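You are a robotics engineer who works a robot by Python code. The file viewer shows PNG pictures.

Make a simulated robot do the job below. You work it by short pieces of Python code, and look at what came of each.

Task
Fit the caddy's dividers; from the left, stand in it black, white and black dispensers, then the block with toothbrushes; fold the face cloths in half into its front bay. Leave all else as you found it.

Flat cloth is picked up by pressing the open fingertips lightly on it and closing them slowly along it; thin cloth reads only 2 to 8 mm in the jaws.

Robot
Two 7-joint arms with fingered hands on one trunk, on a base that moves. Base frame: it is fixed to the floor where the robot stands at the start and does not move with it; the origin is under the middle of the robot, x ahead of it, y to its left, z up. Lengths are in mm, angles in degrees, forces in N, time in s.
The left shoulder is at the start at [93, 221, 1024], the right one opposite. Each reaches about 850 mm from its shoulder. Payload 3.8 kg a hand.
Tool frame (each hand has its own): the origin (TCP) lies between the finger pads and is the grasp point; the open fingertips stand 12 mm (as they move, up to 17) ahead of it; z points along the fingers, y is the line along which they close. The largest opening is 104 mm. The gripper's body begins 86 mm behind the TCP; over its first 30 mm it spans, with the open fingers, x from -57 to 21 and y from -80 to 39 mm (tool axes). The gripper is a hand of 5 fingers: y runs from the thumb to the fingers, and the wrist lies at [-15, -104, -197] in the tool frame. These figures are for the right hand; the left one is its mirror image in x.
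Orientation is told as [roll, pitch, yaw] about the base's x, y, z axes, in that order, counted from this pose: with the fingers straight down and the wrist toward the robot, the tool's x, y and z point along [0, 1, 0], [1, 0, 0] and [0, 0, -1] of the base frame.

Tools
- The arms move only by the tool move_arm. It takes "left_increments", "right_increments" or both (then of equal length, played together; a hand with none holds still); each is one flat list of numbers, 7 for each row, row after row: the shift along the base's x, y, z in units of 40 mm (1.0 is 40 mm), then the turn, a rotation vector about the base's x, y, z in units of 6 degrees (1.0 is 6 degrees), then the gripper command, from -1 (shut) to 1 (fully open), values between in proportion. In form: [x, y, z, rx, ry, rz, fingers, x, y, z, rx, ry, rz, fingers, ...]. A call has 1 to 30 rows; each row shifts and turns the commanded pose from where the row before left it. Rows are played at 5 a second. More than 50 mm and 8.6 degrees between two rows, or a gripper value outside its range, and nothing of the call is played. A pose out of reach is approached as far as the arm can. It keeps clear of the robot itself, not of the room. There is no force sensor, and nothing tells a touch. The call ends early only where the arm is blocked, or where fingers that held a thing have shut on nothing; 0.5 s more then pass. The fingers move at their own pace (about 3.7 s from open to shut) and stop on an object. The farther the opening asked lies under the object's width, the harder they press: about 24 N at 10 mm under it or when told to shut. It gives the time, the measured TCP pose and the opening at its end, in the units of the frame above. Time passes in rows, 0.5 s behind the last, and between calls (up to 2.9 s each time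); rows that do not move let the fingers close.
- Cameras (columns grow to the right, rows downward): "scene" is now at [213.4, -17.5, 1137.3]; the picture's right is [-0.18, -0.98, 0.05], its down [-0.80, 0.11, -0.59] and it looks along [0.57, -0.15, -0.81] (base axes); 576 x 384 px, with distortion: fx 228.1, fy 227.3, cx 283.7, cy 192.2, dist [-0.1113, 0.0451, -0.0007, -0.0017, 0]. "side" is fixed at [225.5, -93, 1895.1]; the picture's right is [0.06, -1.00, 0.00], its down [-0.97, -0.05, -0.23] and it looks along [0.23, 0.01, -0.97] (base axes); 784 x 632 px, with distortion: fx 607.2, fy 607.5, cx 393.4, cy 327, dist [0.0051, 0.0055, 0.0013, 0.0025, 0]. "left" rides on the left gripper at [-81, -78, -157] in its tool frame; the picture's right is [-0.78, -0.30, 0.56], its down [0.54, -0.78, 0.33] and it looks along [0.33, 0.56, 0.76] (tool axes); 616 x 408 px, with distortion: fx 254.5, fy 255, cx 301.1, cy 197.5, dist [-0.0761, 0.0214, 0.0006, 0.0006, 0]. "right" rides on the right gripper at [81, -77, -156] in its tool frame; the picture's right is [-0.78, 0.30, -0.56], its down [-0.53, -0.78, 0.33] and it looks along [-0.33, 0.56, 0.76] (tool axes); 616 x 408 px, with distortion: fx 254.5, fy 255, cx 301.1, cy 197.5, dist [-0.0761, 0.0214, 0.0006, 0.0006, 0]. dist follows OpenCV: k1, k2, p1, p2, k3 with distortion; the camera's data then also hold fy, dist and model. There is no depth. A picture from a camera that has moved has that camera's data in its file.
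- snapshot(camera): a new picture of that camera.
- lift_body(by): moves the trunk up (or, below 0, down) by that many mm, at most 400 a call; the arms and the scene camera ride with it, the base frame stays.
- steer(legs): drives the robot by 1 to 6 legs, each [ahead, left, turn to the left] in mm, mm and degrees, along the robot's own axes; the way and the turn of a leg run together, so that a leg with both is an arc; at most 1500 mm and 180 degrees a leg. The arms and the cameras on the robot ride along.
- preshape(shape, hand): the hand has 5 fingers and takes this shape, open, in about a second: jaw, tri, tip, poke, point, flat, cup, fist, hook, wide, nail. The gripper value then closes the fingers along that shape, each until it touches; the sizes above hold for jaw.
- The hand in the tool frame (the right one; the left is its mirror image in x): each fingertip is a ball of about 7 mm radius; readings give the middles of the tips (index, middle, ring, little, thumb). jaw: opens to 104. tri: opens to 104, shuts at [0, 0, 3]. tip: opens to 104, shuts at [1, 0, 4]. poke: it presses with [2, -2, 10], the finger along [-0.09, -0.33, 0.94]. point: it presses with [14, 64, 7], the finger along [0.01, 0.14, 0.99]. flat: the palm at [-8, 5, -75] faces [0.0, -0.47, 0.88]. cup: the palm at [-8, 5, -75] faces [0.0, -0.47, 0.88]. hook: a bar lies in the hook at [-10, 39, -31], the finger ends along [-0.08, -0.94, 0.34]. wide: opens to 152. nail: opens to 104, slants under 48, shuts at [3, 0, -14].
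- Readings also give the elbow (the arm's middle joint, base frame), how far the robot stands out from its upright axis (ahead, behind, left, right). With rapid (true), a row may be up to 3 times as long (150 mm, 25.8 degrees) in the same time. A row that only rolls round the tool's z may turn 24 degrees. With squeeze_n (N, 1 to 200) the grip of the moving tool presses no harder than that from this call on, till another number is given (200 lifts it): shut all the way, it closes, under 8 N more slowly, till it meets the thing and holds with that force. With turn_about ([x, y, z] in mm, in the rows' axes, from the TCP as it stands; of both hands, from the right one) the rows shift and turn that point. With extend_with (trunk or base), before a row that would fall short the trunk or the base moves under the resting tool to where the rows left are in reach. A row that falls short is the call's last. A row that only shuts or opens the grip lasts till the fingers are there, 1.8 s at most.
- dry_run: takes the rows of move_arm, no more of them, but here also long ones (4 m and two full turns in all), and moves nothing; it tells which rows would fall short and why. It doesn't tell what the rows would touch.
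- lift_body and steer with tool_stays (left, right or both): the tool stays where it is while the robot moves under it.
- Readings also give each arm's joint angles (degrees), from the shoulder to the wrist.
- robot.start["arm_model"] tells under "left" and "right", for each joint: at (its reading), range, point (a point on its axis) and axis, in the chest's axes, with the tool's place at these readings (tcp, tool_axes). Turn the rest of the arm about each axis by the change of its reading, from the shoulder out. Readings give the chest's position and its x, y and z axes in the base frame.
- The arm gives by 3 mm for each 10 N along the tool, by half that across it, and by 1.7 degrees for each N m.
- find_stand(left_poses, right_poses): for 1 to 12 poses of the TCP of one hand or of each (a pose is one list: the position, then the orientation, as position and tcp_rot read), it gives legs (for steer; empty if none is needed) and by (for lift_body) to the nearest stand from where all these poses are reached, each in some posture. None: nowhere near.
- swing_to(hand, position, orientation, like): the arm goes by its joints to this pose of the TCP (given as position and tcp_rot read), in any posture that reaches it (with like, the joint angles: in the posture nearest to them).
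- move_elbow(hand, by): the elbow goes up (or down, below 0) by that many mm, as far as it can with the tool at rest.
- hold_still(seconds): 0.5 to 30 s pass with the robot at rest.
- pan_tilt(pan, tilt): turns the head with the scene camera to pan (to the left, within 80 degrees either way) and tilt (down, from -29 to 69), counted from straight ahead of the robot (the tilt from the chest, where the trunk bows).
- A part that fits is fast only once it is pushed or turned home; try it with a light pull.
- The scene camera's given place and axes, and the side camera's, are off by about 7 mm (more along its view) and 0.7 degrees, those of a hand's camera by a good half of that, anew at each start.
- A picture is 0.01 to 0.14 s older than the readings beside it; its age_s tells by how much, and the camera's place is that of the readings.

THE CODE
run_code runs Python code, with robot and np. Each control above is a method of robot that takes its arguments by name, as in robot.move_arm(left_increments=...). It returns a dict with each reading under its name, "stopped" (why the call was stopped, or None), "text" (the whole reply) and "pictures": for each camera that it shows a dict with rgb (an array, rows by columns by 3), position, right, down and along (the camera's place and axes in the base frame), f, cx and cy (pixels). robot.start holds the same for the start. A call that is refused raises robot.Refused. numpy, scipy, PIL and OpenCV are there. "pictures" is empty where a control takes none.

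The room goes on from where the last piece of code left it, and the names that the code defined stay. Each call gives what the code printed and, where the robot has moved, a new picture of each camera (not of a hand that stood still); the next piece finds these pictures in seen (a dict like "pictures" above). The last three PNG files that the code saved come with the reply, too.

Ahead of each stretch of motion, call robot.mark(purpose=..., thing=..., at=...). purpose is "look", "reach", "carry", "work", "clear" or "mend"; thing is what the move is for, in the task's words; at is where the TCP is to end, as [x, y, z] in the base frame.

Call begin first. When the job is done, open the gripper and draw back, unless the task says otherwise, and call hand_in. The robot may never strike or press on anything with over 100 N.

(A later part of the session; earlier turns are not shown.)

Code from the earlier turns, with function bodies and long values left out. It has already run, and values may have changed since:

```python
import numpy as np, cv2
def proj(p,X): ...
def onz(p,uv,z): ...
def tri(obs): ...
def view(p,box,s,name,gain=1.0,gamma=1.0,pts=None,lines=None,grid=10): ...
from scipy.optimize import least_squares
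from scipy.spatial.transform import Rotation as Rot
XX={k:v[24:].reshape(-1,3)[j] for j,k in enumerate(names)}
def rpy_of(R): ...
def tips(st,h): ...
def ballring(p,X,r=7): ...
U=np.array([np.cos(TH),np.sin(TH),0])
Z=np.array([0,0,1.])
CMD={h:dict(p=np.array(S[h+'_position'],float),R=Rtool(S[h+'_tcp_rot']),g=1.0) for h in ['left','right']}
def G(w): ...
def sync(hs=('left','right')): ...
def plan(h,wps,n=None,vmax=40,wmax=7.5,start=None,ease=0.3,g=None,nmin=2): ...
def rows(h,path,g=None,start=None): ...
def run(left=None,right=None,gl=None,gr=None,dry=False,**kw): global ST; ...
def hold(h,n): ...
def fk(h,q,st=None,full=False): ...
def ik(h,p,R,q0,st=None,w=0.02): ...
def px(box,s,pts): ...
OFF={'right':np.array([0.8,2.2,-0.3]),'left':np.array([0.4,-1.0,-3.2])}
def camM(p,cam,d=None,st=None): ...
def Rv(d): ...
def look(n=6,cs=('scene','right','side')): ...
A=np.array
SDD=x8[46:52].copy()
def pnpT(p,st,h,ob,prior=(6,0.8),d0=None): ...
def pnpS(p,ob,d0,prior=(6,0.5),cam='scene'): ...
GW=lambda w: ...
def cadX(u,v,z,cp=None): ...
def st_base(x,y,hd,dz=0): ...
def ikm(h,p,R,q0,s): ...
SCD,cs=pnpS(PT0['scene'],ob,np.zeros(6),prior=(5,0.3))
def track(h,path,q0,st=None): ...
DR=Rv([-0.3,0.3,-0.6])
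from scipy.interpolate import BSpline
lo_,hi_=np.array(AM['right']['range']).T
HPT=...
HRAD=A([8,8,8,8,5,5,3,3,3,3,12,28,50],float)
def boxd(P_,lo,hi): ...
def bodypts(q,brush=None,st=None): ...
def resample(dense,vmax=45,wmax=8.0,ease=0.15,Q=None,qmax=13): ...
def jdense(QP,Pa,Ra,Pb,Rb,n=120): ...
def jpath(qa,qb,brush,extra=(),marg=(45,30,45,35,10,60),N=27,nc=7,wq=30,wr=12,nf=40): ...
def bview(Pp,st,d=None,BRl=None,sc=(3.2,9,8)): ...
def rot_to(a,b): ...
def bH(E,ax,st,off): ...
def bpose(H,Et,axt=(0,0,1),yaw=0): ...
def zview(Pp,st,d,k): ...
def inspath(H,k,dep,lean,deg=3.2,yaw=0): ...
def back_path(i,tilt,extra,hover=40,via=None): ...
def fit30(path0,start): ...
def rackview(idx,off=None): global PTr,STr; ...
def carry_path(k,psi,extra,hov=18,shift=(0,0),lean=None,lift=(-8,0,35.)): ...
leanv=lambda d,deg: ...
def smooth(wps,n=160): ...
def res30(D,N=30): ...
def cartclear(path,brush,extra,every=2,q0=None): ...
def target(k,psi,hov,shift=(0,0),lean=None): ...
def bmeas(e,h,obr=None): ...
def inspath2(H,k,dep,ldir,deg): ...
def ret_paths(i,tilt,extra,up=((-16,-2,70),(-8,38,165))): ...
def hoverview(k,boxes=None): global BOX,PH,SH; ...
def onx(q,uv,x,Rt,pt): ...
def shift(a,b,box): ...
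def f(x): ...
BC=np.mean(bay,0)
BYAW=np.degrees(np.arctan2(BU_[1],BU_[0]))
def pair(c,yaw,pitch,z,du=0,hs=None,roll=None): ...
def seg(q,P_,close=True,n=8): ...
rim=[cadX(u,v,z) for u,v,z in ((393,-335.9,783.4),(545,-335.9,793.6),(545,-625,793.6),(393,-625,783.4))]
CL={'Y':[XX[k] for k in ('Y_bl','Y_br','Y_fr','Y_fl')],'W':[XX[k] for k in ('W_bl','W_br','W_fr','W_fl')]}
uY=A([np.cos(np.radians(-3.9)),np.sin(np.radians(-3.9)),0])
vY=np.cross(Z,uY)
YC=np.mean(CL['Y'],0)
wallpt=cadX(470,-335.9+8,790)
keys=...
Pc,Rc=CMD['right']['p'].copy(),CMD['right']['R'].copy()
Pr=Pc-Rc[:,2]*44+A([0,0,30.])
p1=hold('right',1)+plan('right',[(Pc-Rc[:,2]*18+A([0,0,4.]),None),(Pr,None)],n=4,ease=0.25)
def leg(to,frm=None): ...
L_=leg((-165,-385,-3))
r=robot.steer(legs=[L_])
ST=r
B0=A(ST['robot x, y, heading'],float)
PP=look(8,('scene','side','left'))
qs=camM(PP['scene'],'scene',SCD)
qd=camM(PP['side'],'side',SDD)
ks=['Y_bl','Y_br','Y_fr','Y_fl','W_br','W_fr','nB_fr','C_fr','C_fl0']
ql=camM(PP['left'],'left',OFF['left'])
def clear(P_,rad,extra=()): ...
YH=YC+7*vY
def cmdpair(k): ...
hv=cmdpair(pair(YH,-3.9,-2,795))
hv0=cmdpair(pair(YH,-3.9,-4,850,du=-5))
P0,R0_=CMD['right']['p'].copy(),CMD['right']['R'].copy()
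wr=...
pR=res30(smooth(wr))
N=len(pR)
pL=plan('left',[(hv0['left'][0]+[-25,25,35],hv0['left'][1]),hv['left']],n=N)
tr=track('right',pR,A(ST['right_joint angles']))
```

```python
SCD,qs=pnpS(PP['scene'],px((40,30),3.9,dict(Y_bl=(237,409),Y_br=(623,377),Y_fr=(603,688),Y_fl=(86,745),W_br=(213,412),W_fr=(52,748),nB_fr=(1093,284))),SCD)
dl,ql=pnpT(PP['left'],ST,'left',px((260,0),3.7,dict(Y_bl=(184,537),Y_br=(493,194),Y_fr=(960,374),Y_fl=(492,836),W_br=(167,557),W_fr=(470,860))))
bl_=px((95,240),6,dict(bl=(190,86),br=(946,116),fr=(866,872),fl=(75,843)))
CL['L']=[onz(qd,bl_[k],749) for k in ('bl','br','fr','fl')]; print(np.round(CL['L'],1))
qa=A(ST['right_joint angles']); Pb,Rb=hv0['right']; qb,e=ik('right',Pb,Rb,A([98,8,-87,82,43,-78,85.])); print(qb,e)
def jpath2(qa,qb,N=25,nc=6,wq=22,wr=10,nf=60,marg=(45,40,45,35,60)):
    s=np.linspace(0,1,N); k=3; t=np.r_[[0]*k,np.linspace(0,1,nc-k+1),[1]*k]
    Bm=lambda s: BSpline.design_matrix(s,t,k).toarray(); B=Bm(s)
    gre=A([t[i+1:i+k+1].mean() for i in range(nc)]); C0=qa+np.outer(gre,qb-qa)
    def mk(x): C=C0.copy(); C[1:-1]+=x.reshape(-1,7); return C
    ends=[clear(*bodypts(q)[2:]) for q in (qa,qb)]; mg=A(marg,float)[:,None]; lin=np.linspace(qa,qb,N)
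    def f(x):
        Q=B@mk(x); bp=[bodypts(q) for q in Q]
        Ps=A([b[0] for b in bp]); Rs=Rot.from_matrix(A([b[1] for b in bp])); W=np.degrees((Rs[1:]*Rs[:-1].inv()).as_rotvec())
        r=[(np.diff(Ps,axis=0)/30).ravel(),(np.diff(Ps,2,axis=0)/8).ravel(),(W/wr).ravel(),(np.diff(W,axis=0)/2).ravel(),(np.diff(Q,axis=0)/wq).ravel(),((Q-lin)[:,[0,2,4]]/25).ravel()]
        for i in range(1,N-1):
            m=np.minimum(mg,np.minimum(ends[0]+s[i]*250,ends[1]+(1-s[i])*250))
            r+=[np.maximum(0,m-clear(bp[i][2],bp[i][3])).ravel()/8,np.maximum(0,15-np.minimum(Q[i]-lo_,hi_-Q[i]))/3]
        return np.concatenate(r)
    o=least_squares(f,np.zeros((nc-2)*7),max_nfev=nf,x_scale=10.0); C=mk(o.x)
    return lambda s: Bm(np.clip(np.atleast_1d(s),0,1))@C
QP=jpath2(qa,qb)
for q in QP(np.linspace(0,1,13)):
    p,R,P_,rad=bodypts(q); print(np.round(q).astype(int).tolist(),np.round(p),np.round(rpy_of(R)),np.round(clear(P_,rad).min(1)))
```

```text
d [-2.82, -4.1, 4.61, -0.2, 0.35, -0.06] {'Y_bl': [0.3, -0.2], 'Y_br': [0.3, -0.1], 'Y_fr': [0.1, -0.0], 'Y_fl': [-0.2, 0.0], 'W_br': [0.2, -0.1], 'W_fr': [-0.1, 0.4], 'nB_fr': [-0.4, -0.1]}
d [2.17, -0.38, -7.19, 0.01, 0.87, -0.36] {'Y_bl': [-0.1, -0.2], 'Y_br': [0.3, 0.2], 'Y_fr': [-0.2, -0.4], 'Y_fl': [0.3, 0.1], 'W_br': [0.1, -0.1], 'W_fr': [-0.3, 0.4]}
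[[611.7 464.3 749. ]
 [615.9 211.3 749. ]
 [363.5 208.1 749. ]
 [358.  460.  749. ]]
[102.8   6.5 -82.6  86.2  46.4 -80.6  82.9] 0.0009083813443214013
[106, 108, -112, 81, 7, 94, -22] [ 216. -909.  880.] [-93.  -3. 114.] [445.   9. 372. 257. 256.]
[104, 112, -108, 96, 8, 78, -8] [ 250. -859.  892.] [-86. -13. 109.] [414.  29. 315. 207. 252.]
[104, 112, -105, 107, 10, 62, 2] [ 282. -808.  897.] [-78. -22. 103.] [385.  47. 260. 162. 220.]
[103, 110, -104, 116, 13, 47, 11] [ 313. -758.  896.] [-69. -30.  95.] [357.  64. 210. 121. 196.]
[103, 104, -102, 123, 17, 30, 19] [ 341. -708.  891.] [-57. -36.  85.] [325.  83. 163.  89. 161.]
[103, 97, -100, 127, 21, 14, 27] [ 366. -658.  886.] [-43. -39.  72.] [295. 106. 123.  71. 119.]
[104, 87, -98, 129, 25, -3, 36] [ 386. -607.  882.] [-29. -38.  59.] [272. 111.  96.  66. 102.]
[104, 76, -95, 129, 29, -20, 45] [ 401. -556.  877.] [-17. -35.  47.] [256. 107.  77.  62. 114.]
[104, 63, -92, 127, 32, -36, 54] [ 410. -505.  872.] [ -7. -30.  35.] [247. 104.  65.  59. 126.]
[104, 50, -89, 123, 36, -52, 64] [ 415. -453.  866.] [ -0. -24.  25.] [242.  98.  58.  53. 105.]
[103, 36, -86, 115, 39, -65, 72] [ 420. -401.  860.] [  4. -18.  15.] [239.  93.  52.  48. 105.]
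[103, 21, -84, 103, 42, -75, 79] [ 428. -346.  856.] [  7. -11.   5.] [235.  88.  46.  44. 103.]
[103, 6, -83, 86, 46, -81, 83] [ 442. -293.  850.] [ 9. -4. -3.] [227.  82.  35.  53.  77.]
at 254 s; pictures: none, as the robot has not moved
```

```python
OFF['left']=A([3.5,-1.5,-8.5]); OFF['right']=A([4.5,-4,-9.5])
hv=cmdpair(pair(YH,-3.9,-2,787))
ss=np.linspace(0,1,13); Q_=QP(ss); F=[fk('right',q) for q in Q_]; e0=CMD['right']['p']-F[0][0]
wr=[(CMD['right']['p'],CMD['right']['R'])]+[(F[i][0]+e0*(1-ss[i]),F[i][1]) for i in range(2,12,1)]+[(hv['right'][0]+[-4,-7,42],Rv([0,-1,2])@hv['right'][1]),hv['right']]
pR=res30(smooth(wr)); N=len(pR); print(N)
pL=hold('left',N-18)+plan('left',[(hv['left'][0]+[-35,30,85],hv['left'][1]),hv['left']],n=18)
tr=track('right',pR,A(ST['right_joint angles']))
for i in list(range(0,N-6,3))+list(range(N-6,N)):
    p,R=pR[i]; P_=p+OFF['right']+HPT@R.T; print(i,np.round(p),np.round(rpy_of(R)),np.round(tr[i][0]).astype(int).tolist(),round(tr[i][1],1),np.round(clear(P_,HRAD).min(1)))
t_=robot.dry_run(left_increments=rows('left',pL)[0],right_increments=rows('right',pR)[0])['text']; print(t_)
assert 'every row is in reach' in t_ and max(t[1] for t in tr)<2
W0=48
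robot.mark(purpose='reach',thing='yellow face cloth',at=[float(x) for x in hv['right'][0]-[0,0,27]])
r=run(left=pL,right=pR,gl=[CMD['left']['g']]*(N-18)+[G(W0)]*18,gr=[GW(20)]*4+[GW(W0)]*(N-4))
print(r['left_fingertips'],r['right_fingertips'])
PC=look(6,('left','right','scene','side')); SC=ST
def clview(Pp,st,ks):
    for h,nm in (('left','a.png'),('right','b.png')):
        q=camM(Pp[h],h,OFF[h],st); uv=proj(q,[XX[k] for k in ks])
        view(q,(0,0,616,408),2.2,nm,gain=1.2,gamma=0.8,pts=uv,lines=[ballring(q,t) for t in tips(st,h)+OFF[h]],grid=50)
        print(h,{k:np.round(u*2.2).tolist() for k,u in zip(ks,uv) if 0<u[0]<616 and 0<u[1]<408})
clview(PC,SC,['Y_bl','Y_br','Y_fr','Y_fl','W_br','W_fr','W_bl','W_fl','nB_fr','nB_fl','krfl'])
```

```text
24
0 [ 211. -902.  891.] [-92.  -4. 114.] [105, 109, -112, 82, 7, 93, -21] 0.0 [445.  11. 371. 255. 293.]
3 [ 247. -851.  904.] [-85. -14. 109.] [103, 112, -107, 97, 9, 77, -8] 0.0 [413.  32. 311. 204. 251.]
6 [ 305. -758.  907.] [-69. -30.  96.] [101, 110, -102, 116, 14, 48, 9] 0.0 [361.  64. 215. 125. 196.]
9 [ 355. -665.  898.] [-46. -39.  75.] [100, 98, -98, 126, 22, 17, 24] 0.0 [303. 102. 131.  73. 125.]
12 [ 391. -566.  889.] [-20. -36.  50.] [101, 79, -93, 129, 29, -16, 41] 0.0 [261. 110.  83.  65. 108.]
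15 [ 408. -464.  878.] [ -2. -26.  27.] [103, 53, -89, 124, 35, -48, 61] 0.0 [245. 101.  62.  56. 129.]
18 [ 419. -357.  868.] [  7. -13.   8.] [104, 25, -86, 107, 42, -72, 79] 0.0 [239.  91.  50.  46. 148.]
19 [ 428. -322.  859.] [ 9. -8.  2.] [104, 15, -85, 96, 46, -76, 81] 0.0 [232.  82.  41.  47. 167.]
20 [ 438. -297.  840.] [ 9. -3. -1.] [102, 8, -85, 87, 48, -76, 82] 0.0 [223.  62.  31.  32. 186.]
21 [ 441. -291.  816.] [ 9. -2. -3.] [101, 6, -87, 84, 46, -75, 83] 0.0 [221.  39.  29.  12. 191.]
22 [ 442. -289.  801.] [ 9. -2. -3.] [99, 6, -88, 83, 45, -75, 84] 0.0 [221.  24.  29.   6. 192.]
23 [ 442. -289.  797.] [ 9. -2. -3.] [99, 6, -88, 82, 45, -74, 85] 0.0 [221.  19.  29.   6. 192.]
every row is in reach
left fingertips at the last pose, as now bent (base frame): [[482.0, -134.0, 793.0], [483.0, -117.0, 790.0], [484.0, -101.0, 791.0], [488.0, -85.0, 801.0], [427.0, -124.0, 791.0]]
right fingertips at the last pose, as now bent (base frame): [[460.0, -283.0, 794.0], [459.0, -300.0, 791.0], [458.0, -316.0, 793.0], [460.0, -334.0, 802.0], [425.0, -287.0, 793.0]]
t 259.5 stopped None base [-163.2, -391.6, -3.3] chest [-110.3, -392.8, 1037.2]
left [455.5, -125.3, 795.0] [-9.1, -1.9, -3.8] w 47.1 err [ 0.9  0.8 -0.5] q [107.4, 74.3, -97.4, 105.9, 70.7, -46.6, 42.1] elb [64.9, 91.9, 1023.1]
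right [442.9, -288.4, 796.6] [9.3, -2.3, -3.1] w 45.8 err [0.6 0.8 0.1] q [95.8, 5.8, -84.2, 82.7, 41.7, -76.2, 82.2] elb [201.9, -632.9, 973.1]
[[-5.9, 31.0, 3.6], [10.5, 31.0, 4.0], [26.9, 31.7, 0.3], [41.8, 34.5, -11.9], [-0.3, -31.7, 2.5]] [[6.4, 31.2, 4.4], [-11.2, 31.3, 4.7], [-27.0, 31.9, -0.4], [-44.0, 33.1, -11.9], [0.7, -31.6, 3.2]]
left {'Y_bl': [573.0, 381.0], 'Y_br': [1025.0, 114.0], 'W_br': [551.0, 396.0], 'W_bl': [244.0, 586.0], 'krfl': [336.0, 505.0]}
right {'Y_bl': [356.0, 151.0], 'Y_br': [773.0, 410.0], 'W_br': [327.0, 135.0], 'nB_fr': [1273.0, 663.0], 'nB_fl': [1204.0, 619.0]}
at 260 s; pictures: scene, right, left, side, a.png, b.png
```

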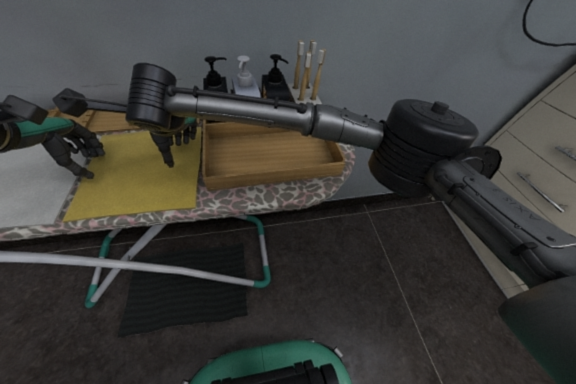

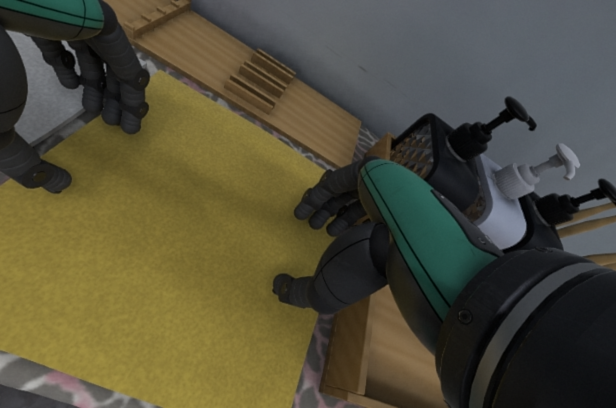

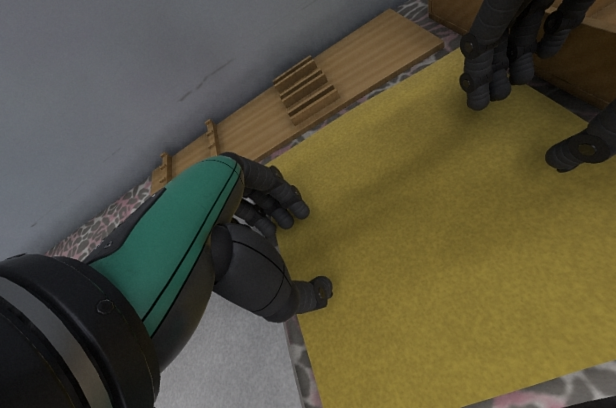

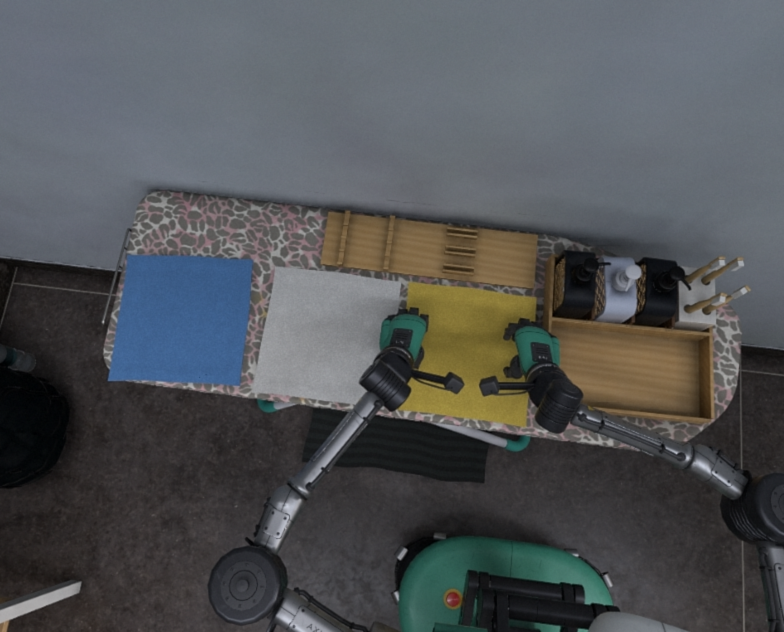

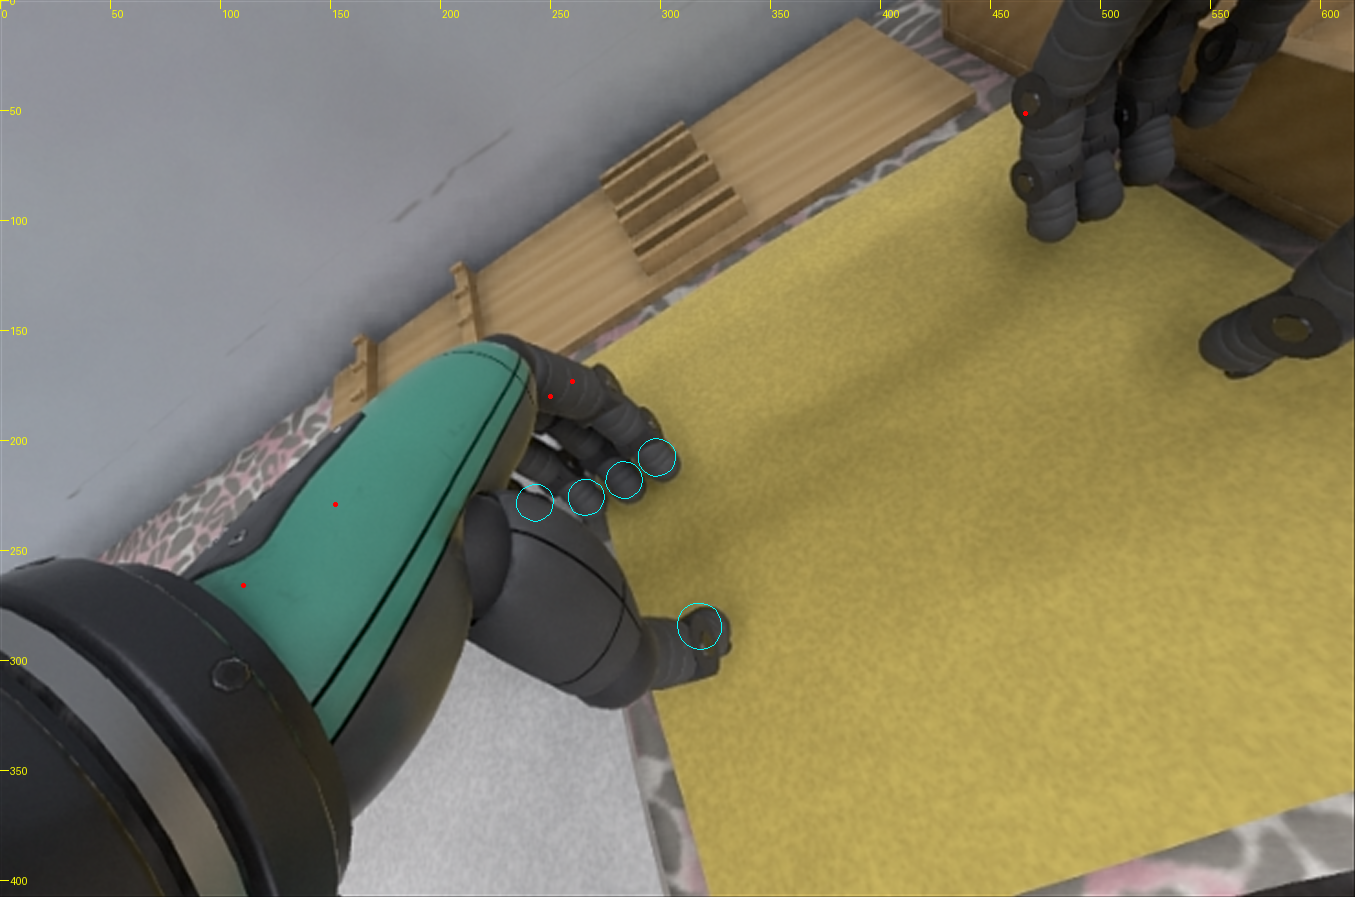

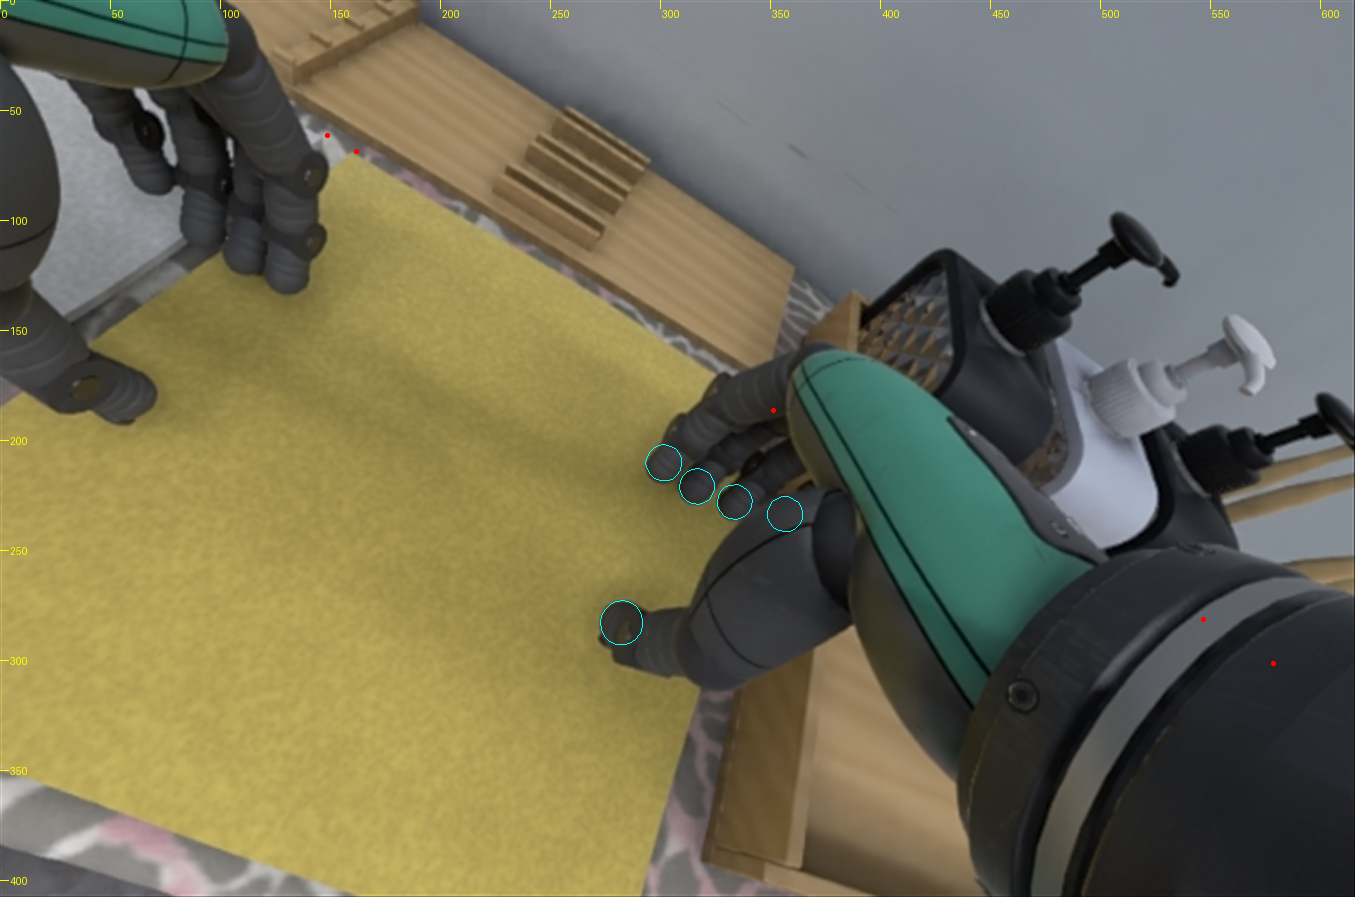

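```python
def edge_world(p,q,C,col,n=24,z=749):
    """true (wavy) outline of a flat cloth from the overhead picture"""
    from scipy.ndimage import map_coordinates
    out=[]; c=np.mean(C,0); im=p['rgbf']
    for a,b in zip(C,list(C[1:])+[C[0]]):
        a=A(a);b=A(b); nrm=np.cross(b-a,Z); nrm/=np.linalg.norm(nrm); nrm*=np.sign(nrm@(a-c)); E_=[]
        for t in np.linspace(0.03,0.97,n):
            ds=np.linspace(-8,8,65); uv=proj(q,a+(b-a)*t+np.outer(ds,nrm))
            v=np.stack([map_coordinates(im[...,k],uv[:,::-1].T,order=1) for k in range(3)],1); s_=col(v)
            hi,lo=np.median(s_[:12]),np.median(s_[-12:]); i=np.argmax(s_<(hi+lo)/2); E_.append((t,ds[i]))
        E_=A(E_); cf=np.polyfit(E_[:,0],E_[:,1],5); keep=np.abs(np.polyval(cf,E_[:,0])-E_[:,1])<1.2; cf=np.polyfit(E_[keep,0],E_[keep,1],5)
        tt=np.linspace(0,1,60); out.append(a+np.outer(tt,b-a)+np.outer(np.polyval(cf,np.clip(tt,0.03,0.97)),nrm)); print(np.round(np.polyval(cf,np.linspace(0.03,0.97,9)),1))
    return out
colY=lambda v:(v[:,0]+v[:,1])/2-v[:,2]; colL=lambda v: v[:,2]-v[:,0]
qd=camM(PP['side'],'side',SDD)
EW={'Y':edge_world(PP['side'],qd,CL['Y'],colY),'L':edge_world(PP['side'],qd,CL['L'],colL)}
def pnpE(p,st,h,E_,picks,s=2.2,d0=None,pts={}):
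    d0=np.r_[OFF[h],0,0,0] if d0 is None else d0
    def f(d):
        q=camM(p,h,d,st); r=[]
        for k,us in picks.items():
            e=E_[k]; t=e[-1]-e[0]; t/=np.linalg.norm(t); n=np.cross(t,Z)
            for u in us:
                X=onz(q,(u[0]/s,u[1]/s),749); j=np.argmin(np.abs((e-X)@t)); r.append((X-e[j])@n/0.8)
        for k,u in pts.items(): r+=list((proj(q,XX[k])[0]-A(u)/s)/0.8)
        return np.r_[r,(d-d0)[:3]/4,(d-d0)[3:]/0.6]
    o=least_squares(f,d0,loss='soft_l1'); print(h,np.round(o.x,1),np.round(o.fun[:-6],1)); return o.x,camM(p,h,o.x,st)
dL,qL=pnpE(PC['left'],SC,'left',EW['Y'],{0:[(585,360),(800,233),(1005,106)],3:[(610,545),(660,700),(708,890)],2:[(1020,893),(1340,793)],1:[(1165,188),(1290,268)]},d0=np.r_[OFF['left'],0,0.6,-0.3])
dR,qR=pnpE(PC['right'],SC,'right',EW['Y'],{0:[(530,262),(705,372)],3:[(220,256),(100,335),(5,402)],2:[(10,775),(350,890)],1:[(698,695),(645,885)]},pts={'Y_bl':(351,153)},d0=np.r_[OFF['right'],-0.3,0.3,-0.6])
for nm,a,b in (('L index',(659,460),(287,272)),('L middle',(626,482),(245,253)),('R index',(1051,217),(663,464)),('R middle',(1101,197),(697,487))):
    X,er=tri([(qL,A(a)/2.2),(qR,A(b)/2.2)]); print(nm,np.round(X,1),er)
print('told+fit L',np.round(tips(SC,'left')+dL[:3],1)[[0,1,4]]); print('told+fit R',np.round(tips(SC,'right')+dR[:3],1)[[0,1,4]])
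view(qL,(440,0,616,190),5,'a.png',gain=1.6,gamma=0.7,lines=[ballring(qL,t) for t in tips(SC,'right')+dR[:3]],grid=20)
view(qR,(0,20,176,210),5,'b.png',gain=1.6,gamma=0.7,lines=[ballring(qR,t) for t in tips(SC,'left')+dL[:3]],grid=20)
```

```text
[1.9 1.8 2.6 3.5 3.8 3.3 2.  0.9 1.5]
[ 0.6  0.9  1.9  2.5  2.3  1.4  0.  -0.9 -0.4]
[-0.3 -2.3 -3.1 -3.2 -3.2 -3.4 -3.7 -3.6 -1.8]
[ 0.2 -0.6 -0.5 -0.4 -0.7 -1.4 -1.9 -1.9 -0.4]
[0.3 0.7 1.7 2.6 2.8 2.3 1.1 0.2 1.2]
[0.3 0.6 1.7 2.6 2.6 1.9 0.8 0.  0.4]
[ 0.5 -1.3 -1.8 -2.  -2.4 -2.8 -3.1 -2.4  0.1]
[ 0.8 -0.5 -0.5 -0.5 -0.9 -1.6 -2.2 -2.3 -1.1]
left [  1.   -1.1 -11.    0.2   0.6  -0.4] [-0.3  5.6 -0.4 -2.7  2.1 -0.4  0.1  0.3 -0.4 -0. ]
right [ 3.4 -4.2 -5.3 -0.5 -0.5 -0.6] [ 1.9 -0.1  1.4 -0.5 -0.3  0.   0.4  0.1 -0.4 -0.2  1.7]
L index [ 486.9 -134.7  778.8] [array([0.4, 0.7]), array([ 0.4, -0.7])]
L middle [ 487.4 -118.8  777. ] [array([0.5, 0.9]), array([ 0.5, -0.9])]
R index [ 479.3 -288.2  787.4] [array([0.3, 0.5]), array([ 0.2, -0.4])]
R middle [ 478.7 -306.1  783.5] [array([-0.1, -0.1]), array([-0.1,  0.1])]
told+fit L [[ 487.  -134.9  782.4]
 [ 488.2 -118.8  779.4]
 [ 424.9 -125.   780.6]]
told+fit R [[ 477.9 -287.3  789.2]
 [ 477.2 -304.6  786.1]
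 [ 414.9 -289.7  787. ]]
at 260 s; pictures: a.png, b.png
```

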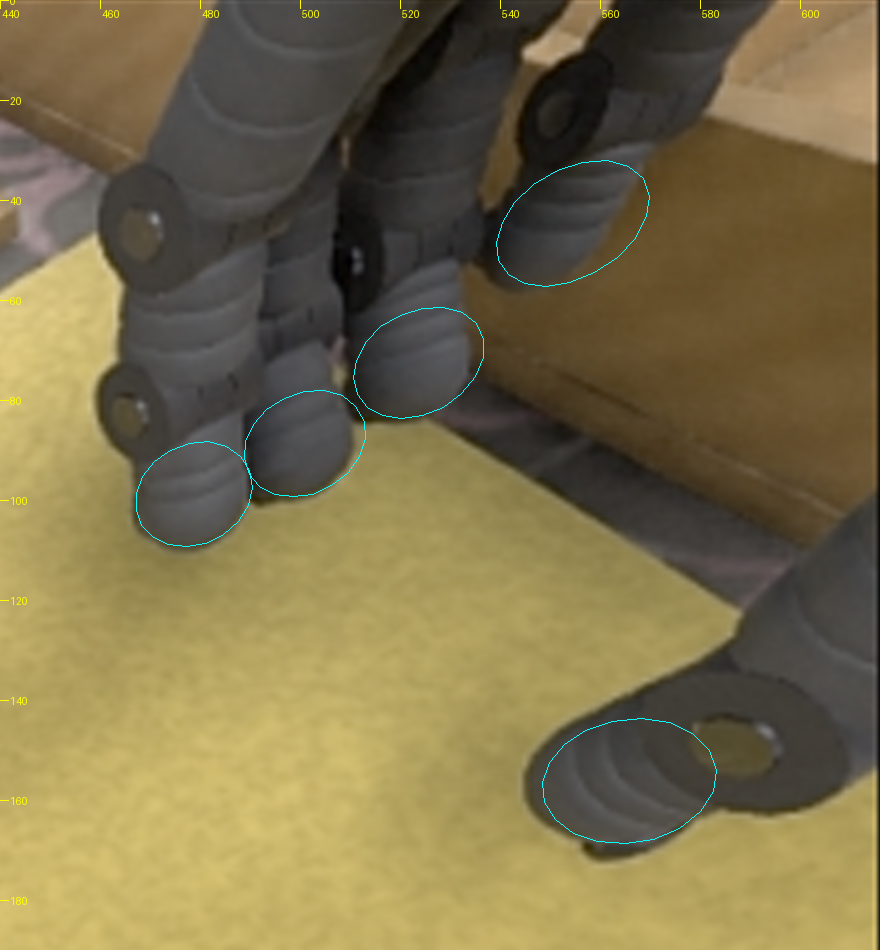

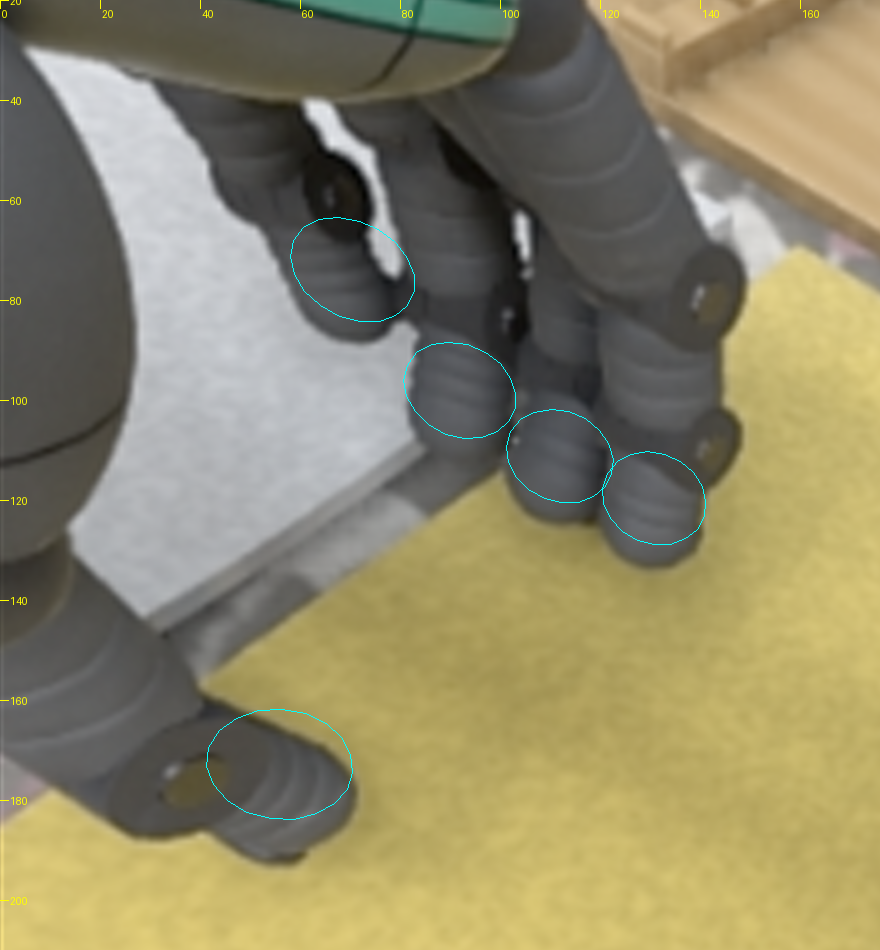

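```python
tl=A(SC['left_position'])+uY*4.3+[0,0,-22.5]; tr_=A(SC['right_position'])+uY*2.1+[0,0,-29.5]
def both(wl,wr,n,ease=0.3): return plan('left',wl,n=n,ease=ease),plan('right',wr,n=n,ease=ease)
a,b=both([(tl+[0,0,7],None),(tl,None)],[(tr_+[0,0,9],None),(tr_,None)],5)
r=run(left=a,right=b); print(r['left_fingertips'],r['right_fingertips'])
def pinchview(n=4,gain=1.6):
    global PC,SC
    PC=look(n,('left','right','scene','side')); SC=ST
    view(PC['left'],(400,0,616,220),4.5,'a.png',gain=gain,gamma=0.7,grid=20); view(PC['right'],(0,20,216,240),4.5,'b.png',gain=gain,gamma=0.7,grid=20)
pinchview()
```

```text
t 261.0 stopped None base [-163.2, -391.6, -3.3] chest [-111.5, -393.2, 1037.3]
left [460.5, -124.8, 776.2] [-9.0, -2.2, -3.9] w 47.7 err [0.7 0.8 3.7] q [105.2, 73.0, -98.0, 104.1, 68.9, -43.8, 42.8] elb [70.0, 88.9, 1018.0]
right [445.4, -287.7, 769.8] [9.4, -2.4, -3.0] w 46.5 err [0.4 0.8 2.7] q [94.2, 5.3, -86.5, 80.7, 40.1, -73.0, 83.2] elb [201.0, -631.0, 963.0]
[[-5.9, 31.0, 3.6], [10.5, 31.0, 4.0], [26.9, 31.7, 0.3], [41.8, 34.5, -11.9], [-0.3, -31.7, 2.5]] [[6.4, 31.2, 4.4], [-11.2, 31.3, 4.7], [-27.0, 31.9, -0.4], [-44.0, 33.1, -11.9], [-0.5, -31.0, 2.8]]
at 261 s; pictures: scene, right, left, side, a.png, b.png
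```

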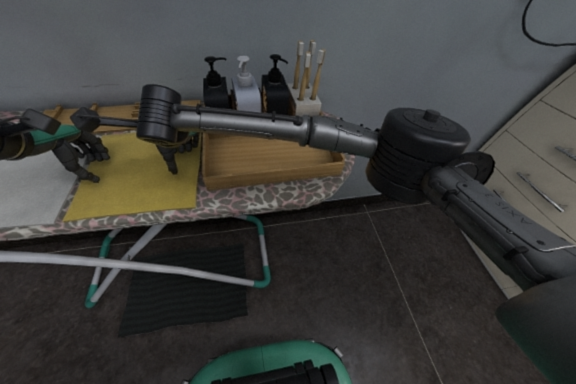

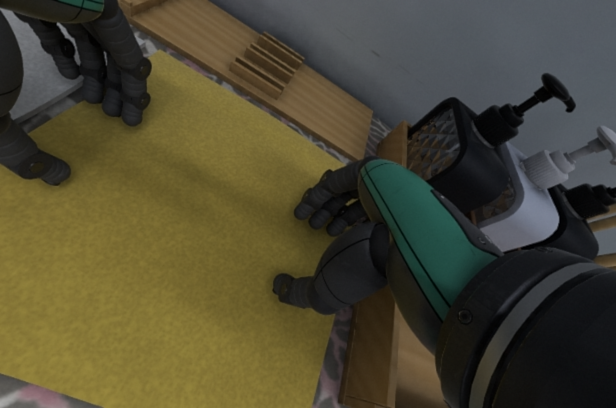

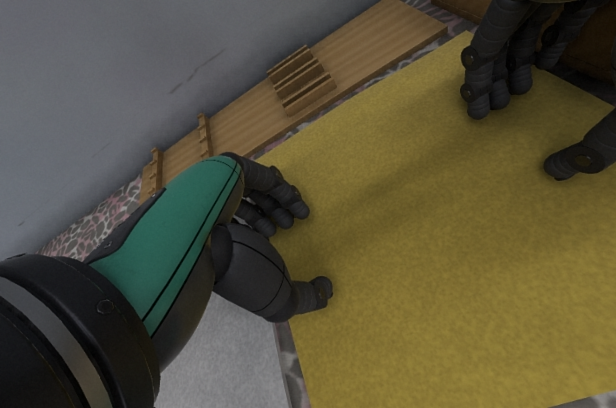

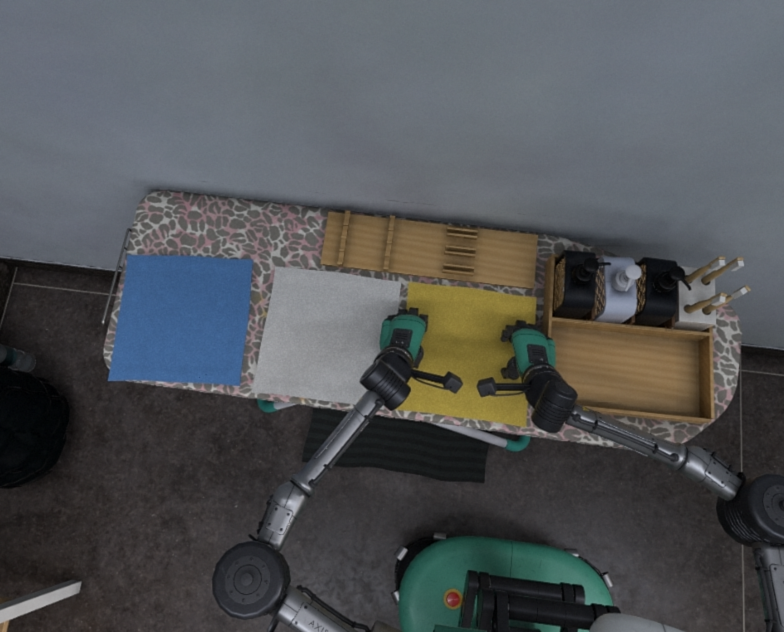

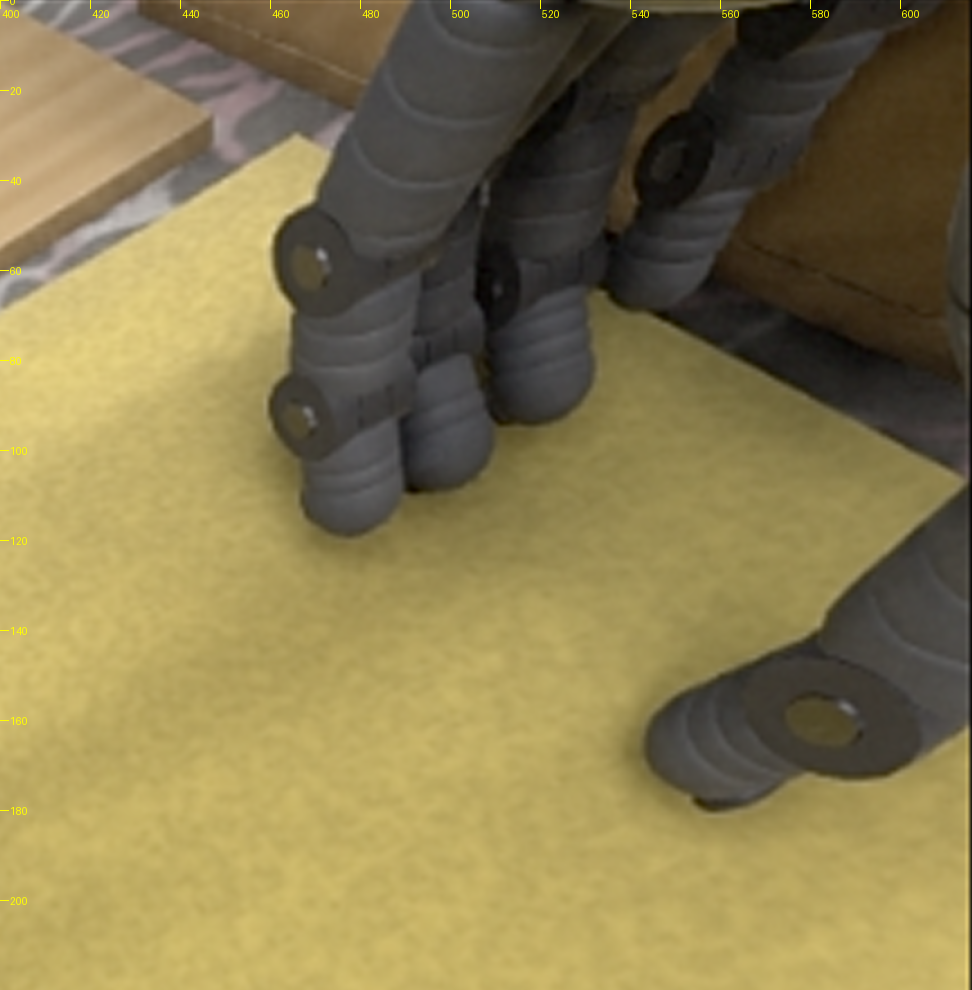

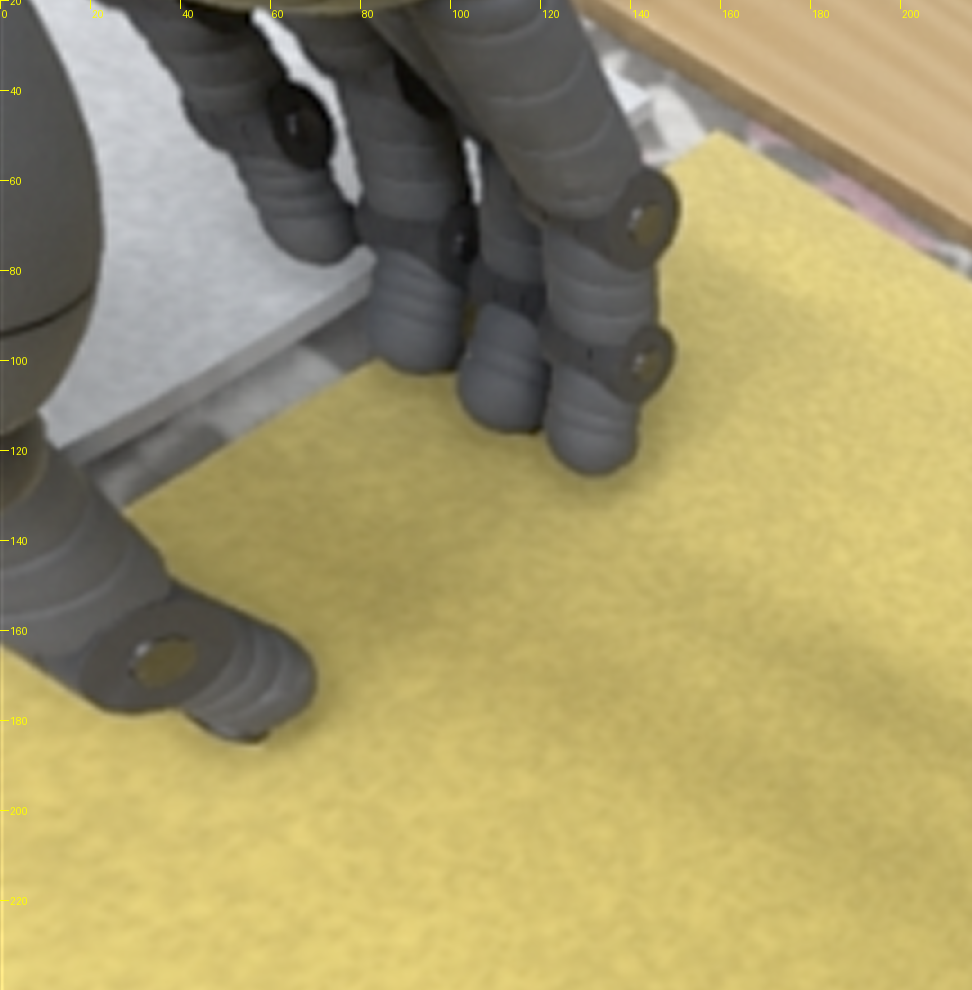

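```python
robot.mark(purpose='work',thing='yellow face cloth',at=[float(x) for x in CMD['right']['p']])
ws=[44,40,36,32,28,24,20]
a=[(CMD['left']['p']+[0,0,1.0],CMD['left']['R'])]*len(ws); b=hold('right',len(ws))
r=run(left=a,right=b,gl=[G(w) for w in ws],gr=[GW(w) for w in ws],squeeze_n=18); print(r['left_fingertips'],r['right_fingertips'])
pinchview()
```

```text
t 262.9 stopped None base [-163.2, -391.6, -3.3] chest [-110.8, -393.3, 1037.1]
left [461.9, -125.5, 776.1] [-9.0, -2.4, -4.0] w 18.9 err [2.1 0.1 2.6] q [105.2, 72.9, -98.0, 104.1, 68.8, -43.7, 42.8] elb [71.0, 89.1, 1017.9]
right [446.6, -287.6, 769.6] [9.4, -2.6, -3.0] w 17.2 err [1.6 0.9 2.5] q [94.2, 5.3, -86.6, 80.8, 39.8, -73.0, 83.3] elb [201.0, -631.0, 963.0]
[[-5.9, 12.8, 3.6], [11.4, 17.0, 3.3], [27.2, 14.0, 0.9], [42.8, 15.1, -12.2], [-1.5, -9.0, 1.1]] [[6.5, 12.9, 3.6], [-10.7, 16.8, 3.4], [-26.5, 13.7, 1.4], [-42.8, 13.9, -12.0], [1.4, -8.6, 1.0]]
at 263 s; pictures: scene, right, left, side, a.png, b.png
```

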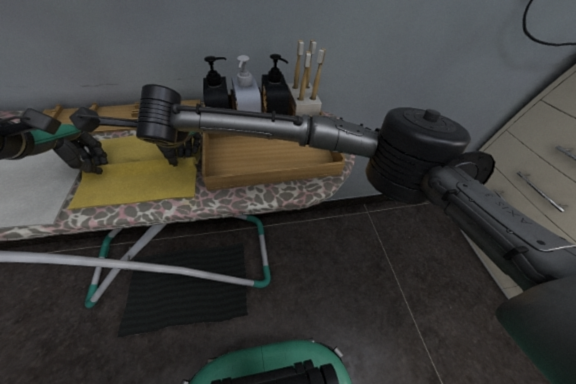

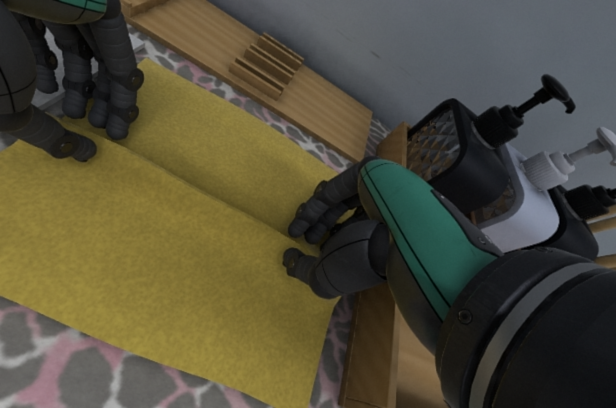

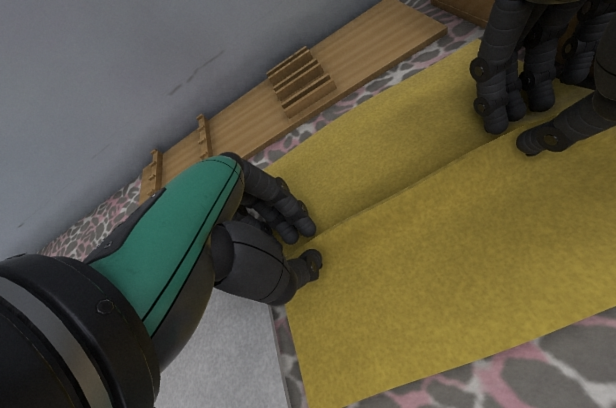

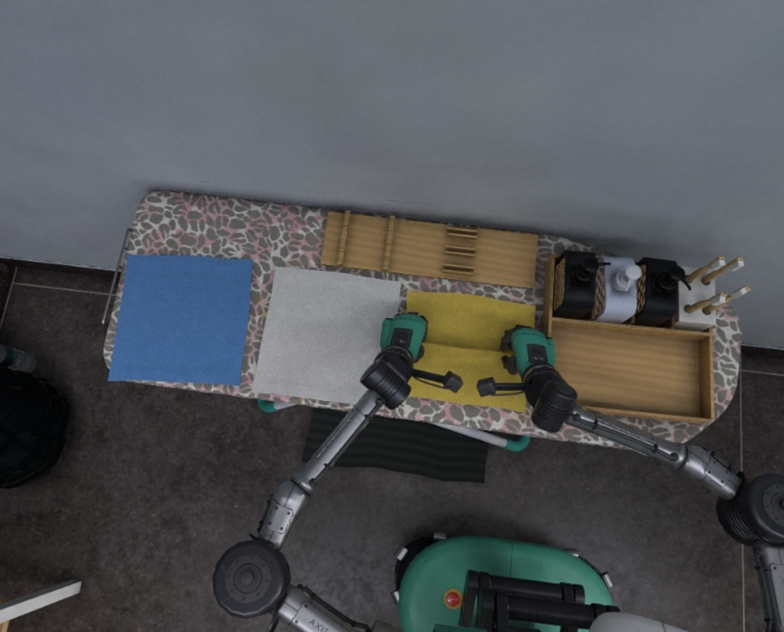

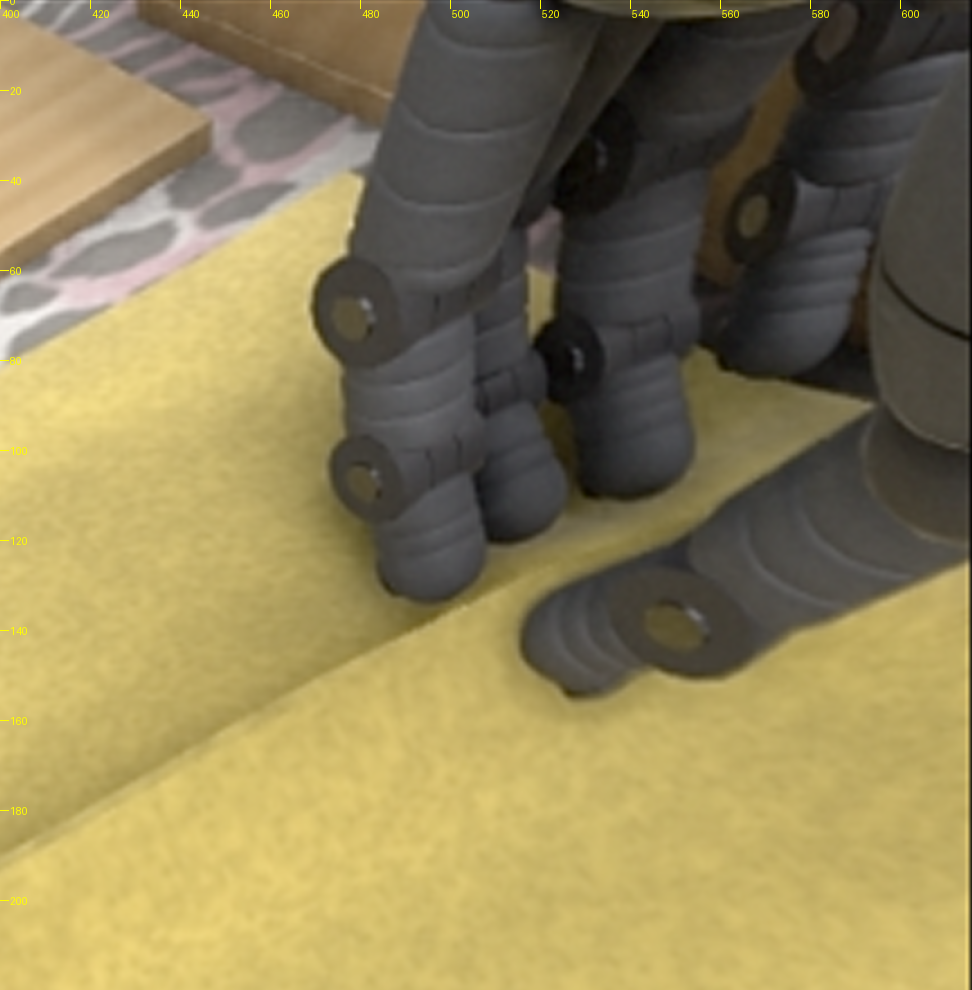

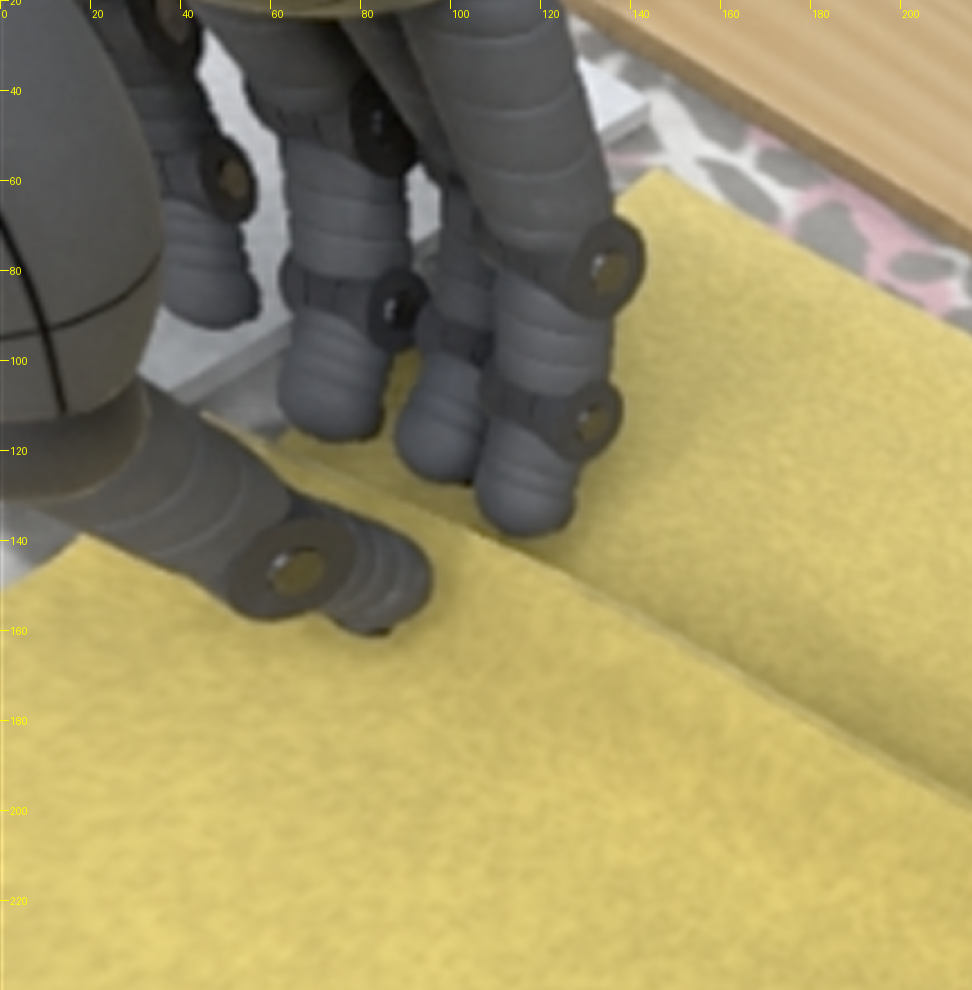

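```python
qd=camM(PC['side'],'side',SDD); qs=camM(PC['scene'],'scene',SCD)
view(qd,(375,270,565,430),6,'a.png',gain=1.3,gamma=0.8,lines=[seg(qd,CL['Y'])],grid=20)
view(PC['left'],(230,110,616,408),3.3,'b.png',gain=1.7,gamma=0.9,grid=20)
view(PC['right'],(0,60,386,408),3.0,'c.png',gain=1.7,gamma=0.9,grid=20)
```

```text
at 263 s; pictures: a.png, b.png, c.png
```

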